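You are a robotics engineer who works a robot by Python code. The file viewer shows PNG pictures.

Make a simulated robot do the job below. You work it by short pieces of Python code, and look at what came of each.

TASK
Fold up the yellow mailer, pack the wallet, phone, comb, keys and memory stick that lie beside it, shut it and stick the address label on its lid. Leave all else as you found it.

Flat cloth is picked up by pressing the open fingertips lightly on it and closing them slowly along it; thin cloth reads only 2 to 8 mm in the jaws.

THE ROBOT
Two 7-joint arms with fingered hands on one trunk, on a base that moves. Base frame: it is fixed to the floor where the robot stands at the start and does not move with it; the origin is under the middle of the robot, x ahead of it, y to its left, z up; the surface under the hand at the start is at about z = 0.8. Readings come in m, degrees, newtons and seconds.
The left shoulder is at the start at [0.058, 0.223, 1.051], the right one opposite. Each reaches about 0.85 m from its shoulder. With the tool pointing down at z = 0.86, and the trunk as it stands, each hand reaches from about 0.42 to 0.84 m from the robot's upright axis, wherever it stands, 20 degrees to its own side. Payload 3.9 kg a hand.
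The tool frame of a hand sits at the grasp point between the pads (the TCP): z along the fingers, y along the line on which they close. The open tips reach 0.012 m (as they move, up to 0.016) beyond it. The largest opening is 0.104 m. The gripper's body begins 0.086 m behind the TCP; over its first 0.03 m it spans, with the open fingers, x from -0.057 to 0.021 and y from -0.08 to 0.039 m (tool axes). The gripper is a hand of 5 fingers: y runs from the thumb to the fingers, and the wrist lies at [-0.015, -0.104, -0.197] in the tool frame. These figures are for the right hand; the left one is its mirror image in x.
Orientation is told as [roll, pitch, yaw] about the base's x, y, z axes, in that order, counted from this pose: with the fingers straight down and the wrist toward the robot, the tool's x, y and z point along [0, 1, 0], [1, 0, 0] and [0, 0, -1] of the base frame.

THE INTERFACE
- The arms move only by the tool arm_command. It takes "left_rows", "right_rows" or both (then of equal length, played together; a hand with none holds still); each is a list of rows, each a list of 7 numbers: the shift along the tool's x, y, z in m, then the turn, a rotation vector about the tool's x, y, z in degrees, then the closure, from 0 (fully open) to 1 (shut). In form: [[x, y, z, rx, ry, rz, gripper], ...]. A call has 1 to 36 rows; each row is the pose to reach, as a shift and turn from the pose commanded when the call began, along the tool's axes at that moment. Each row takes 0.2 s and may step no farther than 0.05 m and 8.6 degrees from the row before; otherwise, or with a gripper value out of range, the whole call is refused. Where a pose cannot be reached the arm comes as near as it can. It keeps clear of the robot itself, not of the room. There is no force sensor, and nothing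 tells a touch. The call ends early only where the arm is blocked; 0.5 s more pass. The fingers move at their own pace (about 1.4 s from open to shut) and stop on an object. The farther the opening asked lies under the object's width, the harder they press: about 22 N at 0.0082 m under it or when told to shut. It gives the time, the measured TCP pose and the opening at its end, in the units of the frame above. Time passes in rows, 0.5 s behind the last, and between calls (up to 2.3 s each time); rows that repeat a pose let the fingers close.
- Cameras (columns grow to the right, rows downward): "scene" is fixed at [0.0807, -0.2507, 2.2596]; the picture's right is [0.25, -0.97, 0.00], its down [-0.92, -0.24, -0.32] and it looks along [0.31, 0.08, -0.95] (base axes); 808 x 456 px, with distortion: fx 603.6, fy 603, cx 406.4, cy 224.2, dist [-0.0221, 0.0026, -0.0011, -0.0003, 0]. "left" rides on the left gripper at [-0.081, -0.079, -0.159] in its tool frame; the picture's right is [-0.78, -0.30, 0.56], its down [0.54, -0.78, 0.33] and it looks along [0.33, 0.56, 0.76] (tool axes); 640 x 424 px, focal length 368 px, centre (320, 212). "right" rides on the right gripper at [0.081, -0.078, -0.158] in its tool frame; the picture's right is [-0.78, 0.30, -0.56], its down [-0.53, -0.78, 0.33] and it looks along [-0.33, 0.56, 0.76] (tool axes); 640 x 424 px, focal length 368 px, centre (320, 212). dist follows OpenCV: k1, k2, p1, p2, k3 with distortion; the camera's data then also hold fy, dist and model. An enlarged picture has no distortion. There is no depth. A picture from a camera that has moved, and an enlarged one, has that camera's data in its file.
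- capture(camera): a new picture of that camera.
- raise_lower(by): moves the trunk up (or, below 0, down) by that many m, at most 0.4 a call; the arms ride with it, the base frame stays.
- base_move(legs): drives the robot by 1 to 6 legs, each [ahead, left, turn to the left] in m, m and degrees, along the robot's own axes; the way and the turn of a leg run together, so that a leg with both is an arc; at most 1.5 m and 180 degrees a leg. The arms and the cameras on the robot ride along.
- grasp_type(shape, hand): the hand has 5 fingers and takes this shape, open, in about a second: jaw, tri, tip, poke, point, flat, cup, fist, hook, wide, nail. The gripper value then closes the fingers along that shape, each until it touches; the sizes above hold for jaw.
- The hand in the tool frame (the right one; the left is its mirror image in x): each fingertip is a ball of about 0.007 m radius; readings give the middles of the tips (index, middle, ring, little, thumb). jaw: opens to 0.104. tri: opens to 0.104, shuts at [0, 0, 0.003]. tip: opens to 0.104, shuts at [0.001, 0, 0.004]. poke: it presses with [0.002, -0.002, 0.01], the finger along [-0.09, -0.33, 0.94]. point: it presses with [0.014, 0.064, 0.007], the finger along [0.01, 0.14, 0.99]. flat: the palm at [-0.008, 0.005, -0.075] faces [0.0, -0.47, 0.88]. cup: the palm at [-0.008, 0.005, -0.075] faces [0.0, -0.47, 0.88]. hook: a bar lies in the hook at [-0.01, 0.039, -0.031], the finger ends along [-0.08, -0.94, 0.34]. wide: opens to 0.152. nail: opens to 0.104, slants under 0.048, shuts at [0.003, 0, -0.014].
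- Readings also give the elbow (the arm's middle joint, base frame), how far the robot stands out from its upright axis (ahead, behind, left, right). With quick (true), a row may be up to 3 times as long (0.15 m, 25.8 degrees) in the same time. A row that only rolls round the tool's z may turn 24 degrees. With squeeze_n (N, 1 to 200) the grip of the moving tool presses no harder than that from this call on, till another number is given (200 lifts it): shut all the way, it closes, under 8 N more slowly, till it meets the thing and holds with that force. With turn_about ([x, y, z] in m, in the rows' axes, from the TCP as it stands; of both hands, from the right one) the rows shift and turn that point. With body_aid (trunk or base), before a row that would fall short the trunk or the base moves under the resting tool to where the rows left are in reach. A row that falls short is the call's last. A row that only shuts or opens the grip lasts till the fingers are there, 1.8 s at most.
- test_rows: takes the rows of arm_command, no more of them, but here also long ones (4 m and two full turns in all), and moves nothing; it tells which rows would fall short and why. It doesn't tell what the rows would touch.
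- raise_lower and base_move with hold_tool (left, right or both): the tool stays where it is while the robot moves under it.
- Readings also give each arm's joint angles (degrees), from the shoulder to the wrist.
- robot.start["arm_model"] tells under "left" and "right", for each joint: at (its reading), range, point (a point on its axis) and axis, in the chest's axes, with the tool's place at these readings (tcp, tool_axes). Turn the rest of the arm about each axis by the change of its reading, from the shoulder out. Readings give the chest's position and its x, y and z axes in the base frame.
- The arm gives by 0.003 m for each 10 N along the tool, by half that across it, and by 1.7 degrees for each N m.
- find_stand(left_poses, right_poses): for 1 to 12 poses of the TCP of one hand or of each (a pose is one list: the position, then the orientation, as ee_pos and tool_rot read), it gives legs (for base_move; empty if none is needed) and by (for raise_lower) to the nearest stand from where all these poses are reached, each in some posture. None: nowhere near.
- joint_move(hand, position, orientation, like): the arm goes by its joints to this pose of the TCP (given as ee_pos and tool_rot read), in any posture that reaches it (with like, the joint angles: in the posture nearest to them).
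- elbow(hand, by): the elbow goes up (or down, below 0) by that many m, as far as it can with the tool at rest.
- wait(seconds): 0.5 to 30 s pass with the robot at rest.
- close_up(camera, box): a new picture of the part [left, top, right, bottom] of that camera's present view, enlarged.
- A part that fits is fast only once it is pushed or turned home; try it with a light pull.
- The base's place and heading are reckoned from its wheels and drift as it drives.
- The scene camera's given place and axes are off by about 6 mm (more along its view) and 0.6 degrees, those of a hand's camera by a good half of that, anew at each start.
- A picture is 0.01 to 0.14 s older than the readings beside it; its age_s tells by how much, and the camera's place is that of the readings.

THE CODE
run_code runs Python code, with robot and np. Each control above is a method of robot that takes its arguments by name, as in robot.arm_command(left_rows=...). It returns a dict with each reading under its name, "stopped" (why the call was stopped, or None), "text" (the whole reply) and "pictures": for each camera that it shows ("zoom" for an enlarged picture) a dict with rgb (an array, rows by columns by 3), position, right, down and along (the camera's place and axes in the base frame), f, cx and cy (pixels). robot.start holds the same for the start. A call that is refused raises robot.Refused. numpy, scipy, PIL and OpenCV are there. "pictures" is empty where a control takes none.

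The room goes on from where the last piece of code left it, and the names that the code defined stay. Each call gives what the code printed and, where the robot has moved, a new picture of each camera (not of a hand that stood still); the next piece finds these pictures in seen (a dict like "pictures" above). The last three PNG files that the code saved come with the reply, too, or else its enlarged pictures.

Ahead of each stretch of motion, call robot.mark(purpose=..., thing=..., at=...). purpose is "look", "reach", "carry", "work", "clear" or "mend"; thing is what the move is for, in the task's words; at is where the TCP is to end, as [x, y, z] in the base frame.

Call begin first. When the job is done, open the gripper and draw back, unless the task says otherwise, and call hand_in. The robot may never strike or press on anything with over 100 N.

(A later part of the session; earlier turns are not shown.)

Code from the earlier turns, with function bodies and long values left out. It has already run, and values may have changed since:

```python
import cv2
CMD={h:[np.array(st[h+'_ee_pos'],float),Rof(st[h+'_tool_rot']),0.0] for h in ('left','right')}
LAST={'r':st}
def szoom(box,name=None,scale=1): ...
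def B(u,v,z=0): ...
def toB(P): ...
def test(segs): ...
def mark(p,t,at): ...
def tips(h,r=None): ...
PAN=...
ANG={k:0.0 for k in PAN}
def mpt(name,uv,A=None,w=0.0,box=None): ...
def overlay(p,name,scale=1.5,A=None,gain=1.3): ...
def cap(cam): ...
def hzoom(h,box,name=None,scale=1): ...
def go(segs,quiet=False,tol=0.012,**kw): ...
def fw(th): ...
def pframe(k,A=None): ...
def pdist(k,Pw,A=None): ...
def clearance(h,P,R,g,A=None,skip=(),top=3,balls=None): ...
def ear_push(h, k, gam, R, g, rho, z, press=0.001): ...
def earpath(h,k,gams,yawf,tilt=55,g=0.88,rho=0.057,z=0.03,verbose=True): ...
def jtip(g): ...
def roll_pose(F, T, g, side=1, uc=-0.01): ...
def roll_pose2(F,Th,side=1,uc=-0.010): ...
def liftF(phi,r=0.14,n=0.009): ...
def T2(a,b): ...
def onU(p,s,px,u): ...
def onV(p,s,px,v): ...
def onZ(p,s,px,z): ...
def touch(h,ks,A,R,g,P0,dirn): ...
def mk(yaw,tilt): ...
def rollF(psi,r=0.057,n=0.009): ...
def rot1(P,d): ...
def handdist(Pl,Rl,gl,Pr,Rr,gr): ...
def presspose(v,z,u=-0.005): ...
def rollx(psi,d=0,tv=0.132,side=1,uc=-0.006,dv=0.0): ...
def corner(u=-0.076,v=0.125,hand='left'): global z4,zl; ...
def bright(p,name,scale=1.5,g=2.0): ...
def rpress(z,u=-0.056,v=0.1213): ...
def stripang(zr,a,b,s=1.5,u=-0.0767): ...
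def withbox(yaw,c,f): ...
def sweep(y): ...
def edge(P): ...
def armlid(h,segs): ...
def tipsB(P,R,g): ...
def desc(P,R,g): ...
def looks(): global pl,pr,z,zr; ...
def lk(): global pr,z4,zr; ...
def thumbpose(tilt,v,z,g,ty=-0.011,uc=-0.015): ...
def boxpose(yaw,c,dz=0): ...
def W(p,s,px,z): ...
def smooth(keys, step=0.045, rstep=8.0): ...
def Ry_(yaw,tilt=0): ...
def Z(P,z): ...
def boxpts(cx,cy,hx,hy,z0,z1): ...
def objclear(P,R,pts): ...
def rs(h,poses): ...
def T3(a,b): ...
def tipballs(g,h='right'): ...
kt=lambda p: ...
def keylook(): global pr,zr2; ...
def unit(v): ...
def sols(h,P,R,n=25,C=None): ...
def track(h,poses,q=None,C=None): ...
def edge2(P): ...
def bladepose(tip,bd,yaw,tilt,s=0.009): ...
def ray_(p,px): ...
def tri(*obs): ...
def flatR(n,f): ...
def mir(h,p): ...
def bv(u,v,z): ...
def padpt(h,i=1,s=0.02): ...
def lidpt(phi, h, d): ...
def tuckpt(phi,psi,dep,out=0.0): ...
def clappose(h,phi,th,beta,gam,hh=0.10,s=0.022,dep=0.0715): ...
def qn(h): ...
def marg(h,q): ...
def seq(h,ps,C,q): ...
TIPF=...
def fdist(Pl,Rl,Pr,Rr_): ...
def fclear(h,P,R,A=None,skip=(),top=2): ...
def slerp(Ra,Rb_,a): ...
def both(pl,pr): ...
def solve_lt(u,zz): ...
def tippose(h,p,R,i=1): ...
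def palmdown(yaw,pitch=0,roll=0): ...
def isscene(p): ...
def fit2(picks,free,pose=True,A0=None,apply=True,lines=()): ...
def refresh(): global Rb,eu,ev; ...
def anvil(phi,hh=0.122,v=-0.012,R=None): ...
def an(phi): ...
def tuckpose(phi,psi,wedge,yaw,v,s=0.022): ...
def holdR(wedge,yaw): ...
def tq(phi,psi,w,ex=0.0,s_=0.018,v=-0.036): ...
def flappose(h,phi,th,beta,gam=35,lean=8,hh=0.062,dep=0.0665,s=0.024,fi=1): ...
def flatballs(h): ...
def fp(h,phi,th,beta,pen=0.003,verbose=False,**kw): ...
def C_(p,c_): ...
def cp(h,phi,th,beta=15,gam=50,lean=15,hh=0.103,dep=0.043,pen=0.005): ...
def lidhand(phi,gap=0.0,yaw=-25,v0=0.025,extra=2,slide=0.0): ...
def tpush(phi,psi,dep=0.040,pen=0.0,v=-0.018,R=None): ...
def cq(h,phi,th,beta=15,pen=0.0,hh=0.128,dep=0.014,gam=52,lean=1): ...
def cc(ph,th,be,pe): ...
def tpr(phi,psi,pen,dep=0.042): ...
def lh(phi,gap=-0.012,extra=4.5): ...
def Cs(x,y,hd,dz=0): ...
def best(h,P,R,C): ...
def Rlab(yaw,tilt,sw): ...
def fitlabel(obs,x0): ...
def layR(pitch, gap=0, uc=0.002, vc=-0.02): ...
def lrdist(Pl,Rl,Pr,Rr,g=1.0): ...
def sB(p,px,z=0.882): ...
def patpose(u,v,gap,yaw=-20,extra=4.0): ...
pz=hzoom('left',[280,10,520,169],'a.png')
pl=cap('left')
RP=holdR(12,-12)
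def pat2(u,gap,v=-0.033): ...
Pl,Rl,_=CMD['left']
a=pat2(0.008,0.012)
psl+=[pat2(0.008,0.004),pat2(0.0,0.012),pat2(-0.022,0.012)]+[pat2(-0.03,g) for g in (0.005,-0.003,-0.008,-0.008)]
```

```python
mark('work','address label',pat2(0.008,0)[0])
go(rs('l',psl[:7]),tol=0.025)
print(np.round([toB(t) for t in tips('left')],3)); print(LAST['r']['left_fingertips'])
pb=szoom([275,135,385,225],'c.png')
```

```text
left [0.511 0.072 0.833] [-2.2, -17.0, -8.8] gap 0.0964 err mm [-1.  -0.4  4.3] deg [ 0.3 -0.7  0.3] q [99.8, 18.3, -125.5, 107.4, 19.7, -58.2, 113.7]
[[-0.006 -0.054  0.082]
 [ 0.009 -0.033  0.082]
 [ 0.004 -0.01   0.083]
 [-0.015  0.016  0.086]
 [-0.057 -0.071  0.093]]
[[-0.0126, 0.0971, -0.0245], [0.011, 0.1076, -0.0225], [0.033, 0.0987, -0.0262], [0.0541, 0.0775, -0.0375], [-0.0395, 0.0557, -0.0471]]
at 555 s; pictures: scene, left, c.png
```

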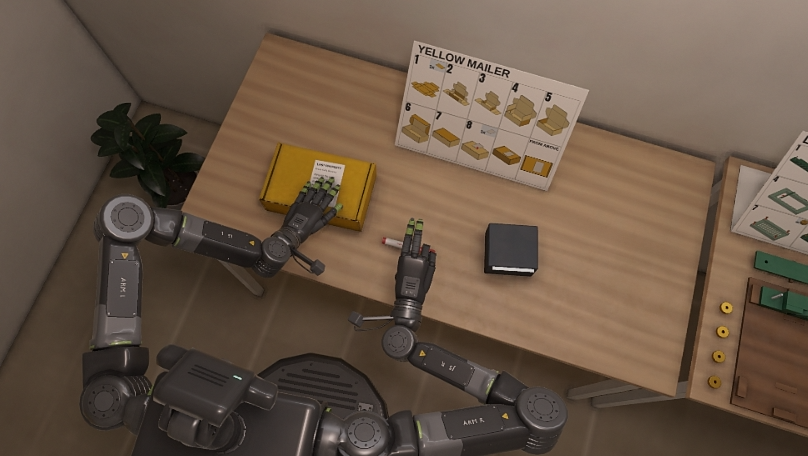

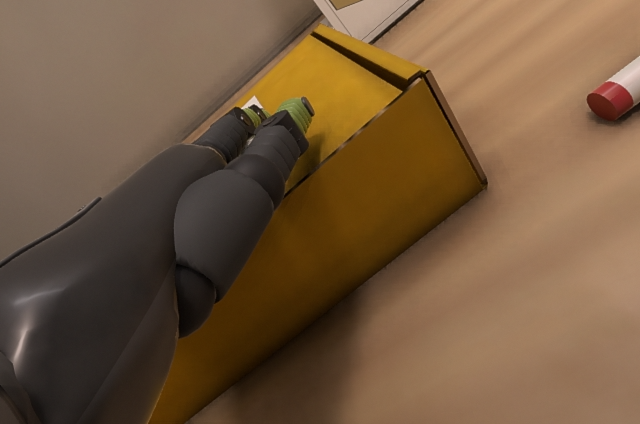

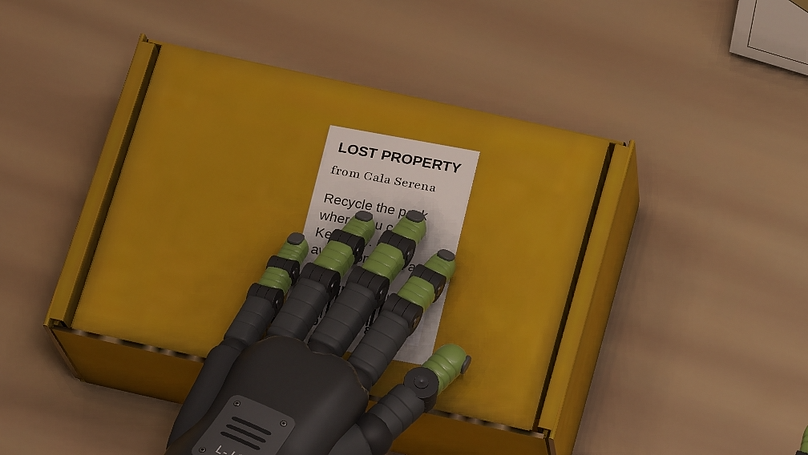

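```python
mark('work','address label',pat2(-0.03,0)[0])
go(rs('l',psl[7:]),tol=0.025)
print(np.round([toB(t) for t in tips('left')],3)); print(LAST['r']['left_fingertips'])
Pl,Rl,_=CMD['left']
Ple=np.array([0.45,0.30,0.95]); Rle=holdR(15,-35)
pse=smooth([(Pl,Rl,0),(Pl+np.array([0,0,0.03]),Rl,0),(Pl+np.array([-0.01,0.08,0.085]),slerp(Rl,Rle,0.4),0),(Ple,Rle,0)],step=0.035)
print([fclear('left',p[0],p[1],top=1)[0][0] for p in pse]); test(rs('l',pse))
```

```text
left [0.474 0.071 0.83 ] [-2.0, -17.4, -9.0] gap 0.0001 err mm [-0.1 -0.3  3.3] deg [ 0.4 -1.1  0.1] q [98.3, 19.2, -125.9, 114.2, 16.3, -64.8, 116.4]
[[-0.044 -0.055  0.08 ]
 [-0.029 -0.035  0.08 ]
 [-0.034 -0.01   0.081]
 [-0.053  0.015  0.084]
 [-0.095 -0.071  0.09 ]]
[[-0.0126, 0.0971, -0.0245], [0.0099, 0.108, -0.022], [0.033, 0.0987, -0.0262], [0.0541, 0.0775, -0.0375], [-0.0395, 0.0557, -0.0471]]
[12.5, 33.7, 51.0, 64.2, 74.7, 84.2, 92.6, 98.7, 107.7]
9 rows: every row is in reach
left fingertips at the last pose, as now bent (base frame): [[0.519, 0.251, 1.003], [0.541, 0.264, 1.0], [0.544, 0.288, 0.998], [0.536, 0.32, 1.0], [0.467, 0.253, 1.017]]
at 557 s; pictures: scene, left
```

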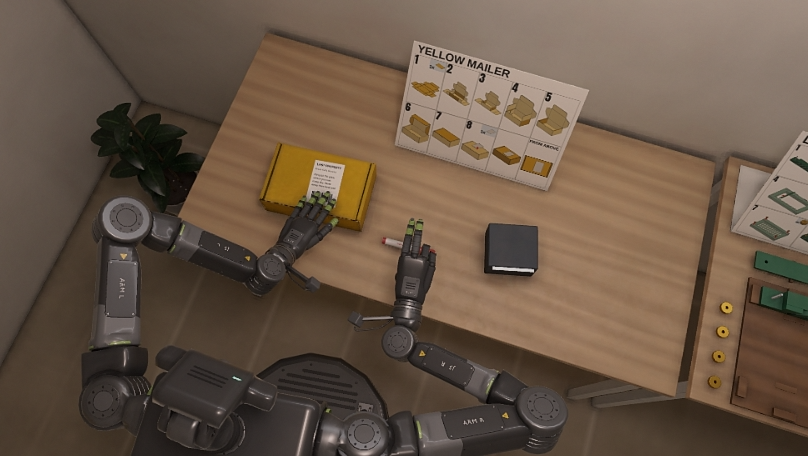

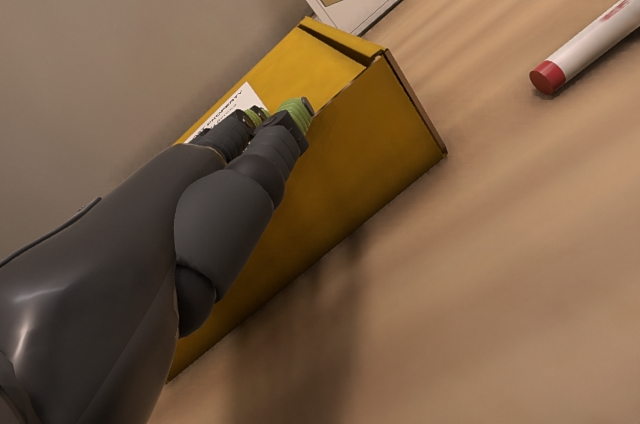

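```python
mark('clear','yellow mailer',Ple)
go(rs('l',pse))
pb=szoom([250,130,390,240],'c.png')
pl=cap('left'); bright(pl,'a.png',1.5,1.3)
pz=hzoom('right',[0,150,200,340],'b.png')
```

```text
left [0.449 0.303 0.953] [-8.7, -15.3, -29.7] gap 0.0961 err mm [-1.   3.   2.9] deg [ 0.3  0.1 -0. ] q [121.2, 72.0, -127.8, 114.6, 100.8, -23.5, 0.9]
at 560 s; pictures: scene, left, c.png, a.png, b.png
```

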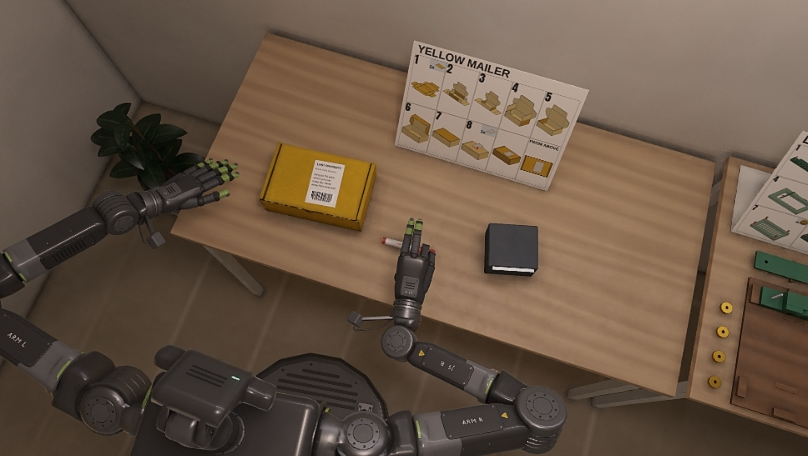

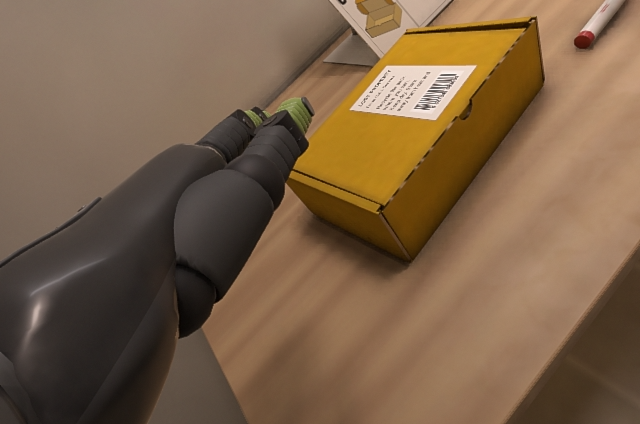

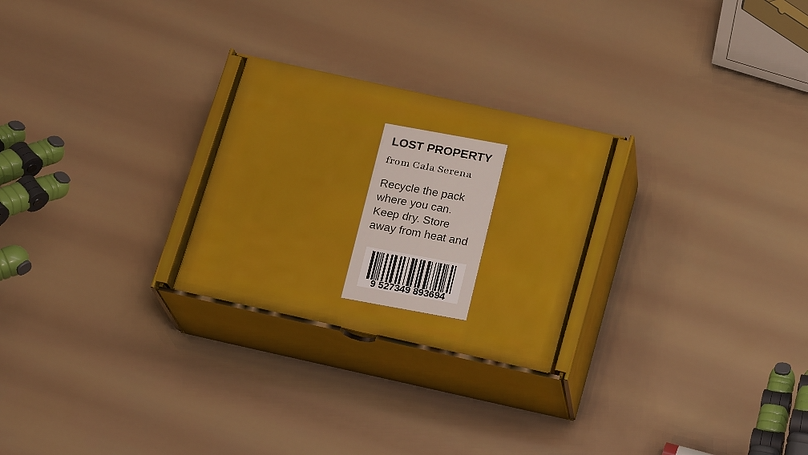

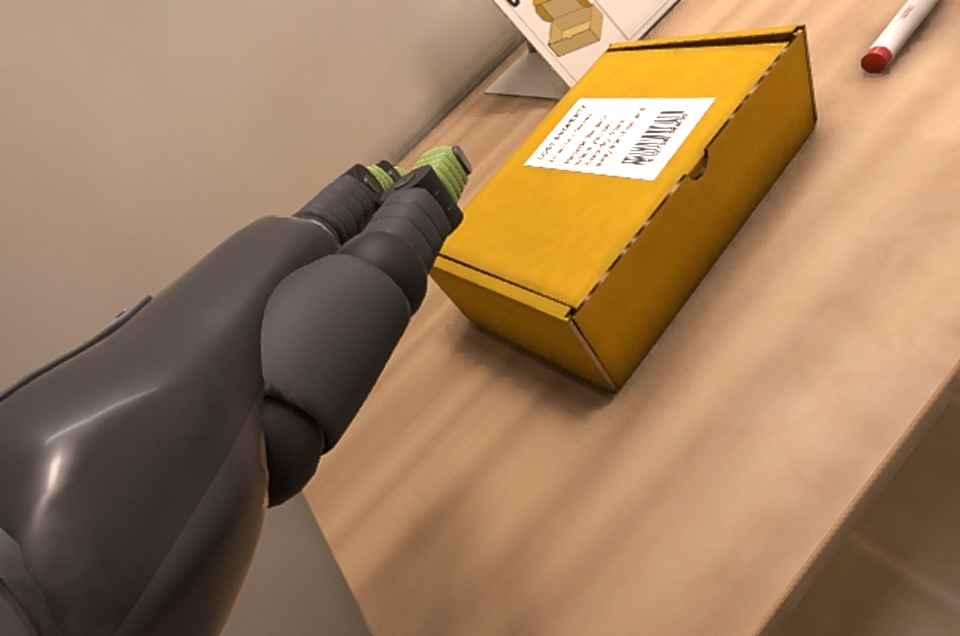

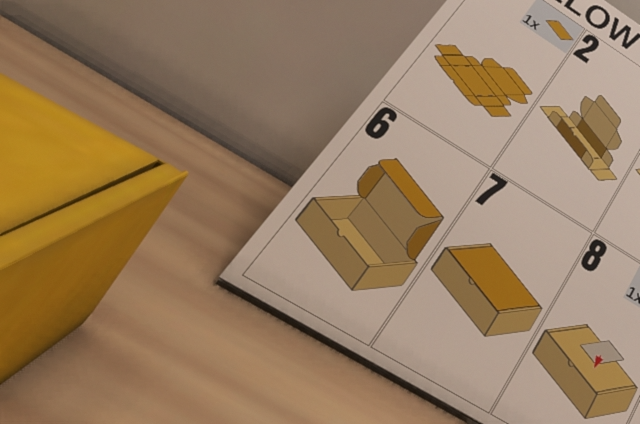

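```python
z0=hzoom('left',[330,0,600,179],'a.png')
r=robot.wait(seconds=8); LAST['r']=r
z1=hzoom('left',[330,0,600,179],'a.png')
d=np.abs(cv2.GaussianBlur(z0['rgb'],(5,5),0).astype(int)-cv2.GaussianBlur(z1['rgb'],(5,5),0).astype(int)).max(2)
print('changed px',(d>25).sum(),d.max()); print(r['left_elbow'],r['right_elbow'])
for nm,px in (('lid edge front',(0,0)),): pass
bright(z1,'a.png',1.6,1.2)
pt=szoom([160,20,730,400],'b.png')
pb=szoom([250,130,390,240],'c.png')
cs=[sB(pb,p,0.880) for p in ((385,123),(507,144.5),(466,320),(341.5,297))]; print(np.round(cs,3),np.mean(cs,0).round(3))
```

```text
changed px 657 63
[0.0841, 0.5672, 1.1855] [0.1699, -0.4879, 1.0854]
[[ 0.059  0.022  0.077]
 [ 0.062 -0.054  0.077]
 [-0.054 -0.06   0.077]
 [-0.057  0.016  0.077]] [ 0.003 -0.019  0.077]
at 568 s; pictures: scene, a.png, b.png, c.png
```

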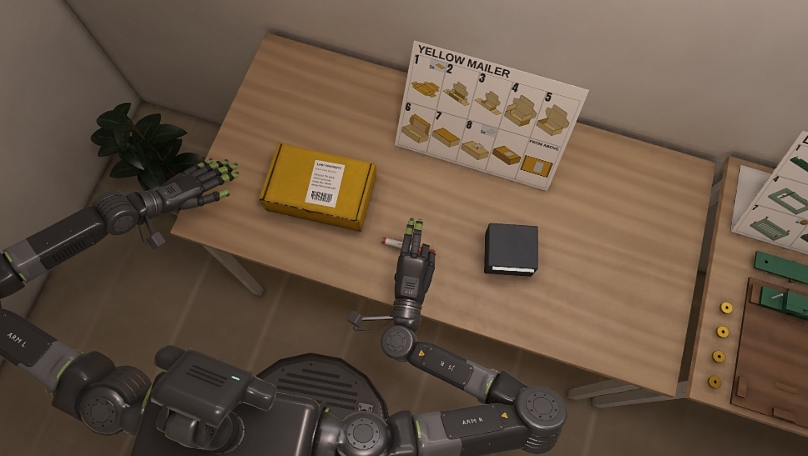

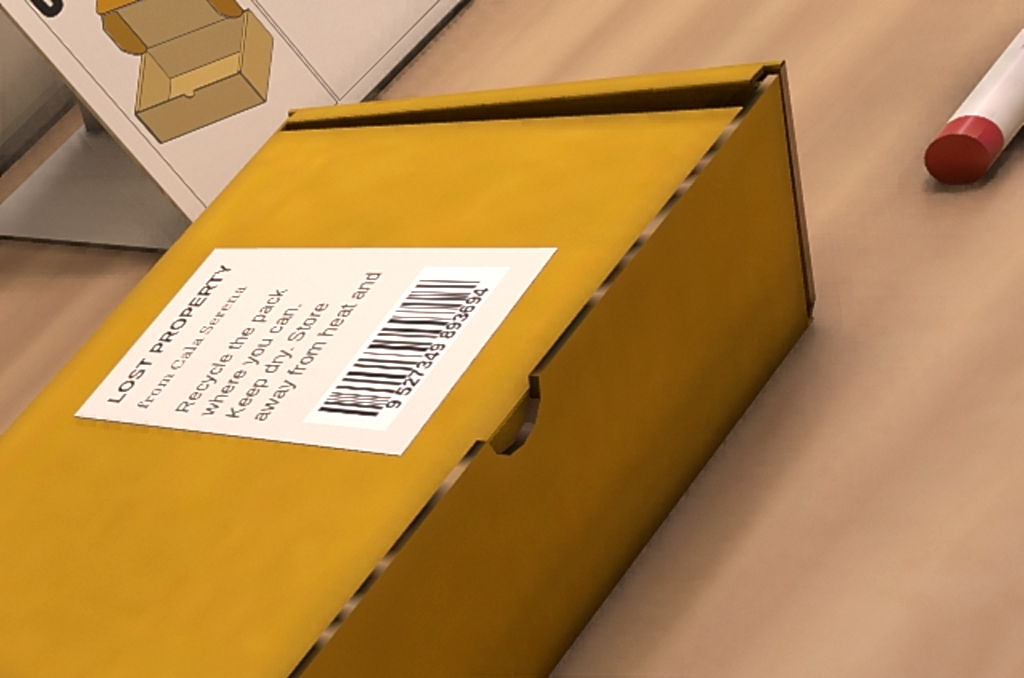

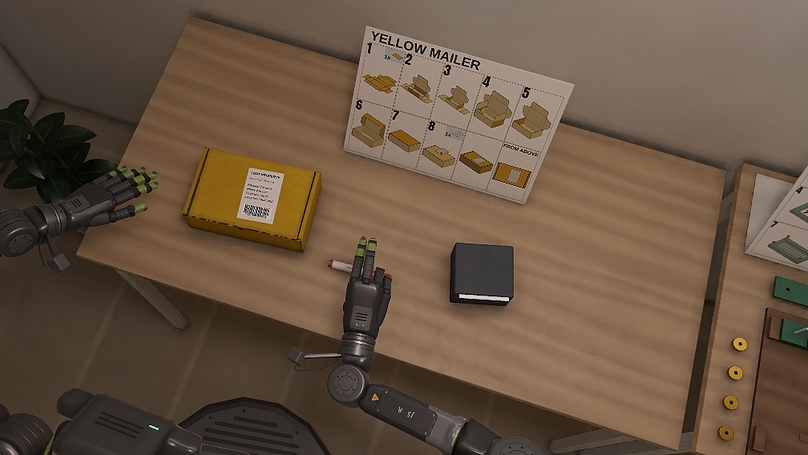

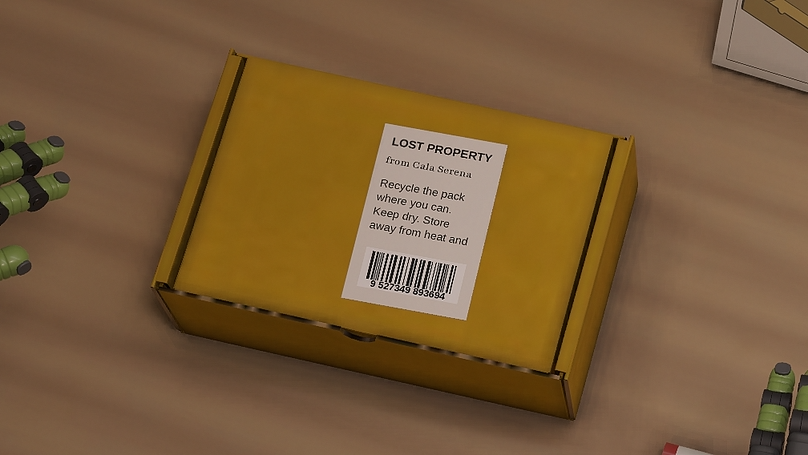

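```python
g0=cv2.cvtColor(z0['rgb'],cv2.COLOR_RGB2GRAY); g1=cv2.cvtColor(z1['rgb'],cv2.COLOR_RGB2GRAY)
pts=np.float32([[347,156],[252,284],[47,259],[135,156],[462,67],[488,39],[333,234],[506,200],[600,95],[150,45]]).reshape(-1,1,2)
p2,st,er=cv2.calcOpticalFlowPyrLK(g0,g1,pts,None,winSize=(25,25))
for n,a,b in zip(['label FR','label FL','label BL','label BR','lid FR','wall top R','notch','wall foot R','marker','card'],pts[:,0],p2[:,0]): print(n,(b-a).round(2))
```

```text
label FR [ 0.4  -0.45]
label FL [ 0.2  -0.25]
label BL [-0.03 -0.32]
label BR [ 0.  -0.3]
lid FR [ 0.29 -0.36]
wall top R [ 0.13 -0.22]
notch [ 0.21 -0.31]
wall foot R [0.11 0.03]
marker [ 0.31 -0.1 ]
card [ 0.07 -0.25]
at 568 s; pictures: none, as the robot has not moved
```

Request:
hand_in()

```text
Handed in.
```

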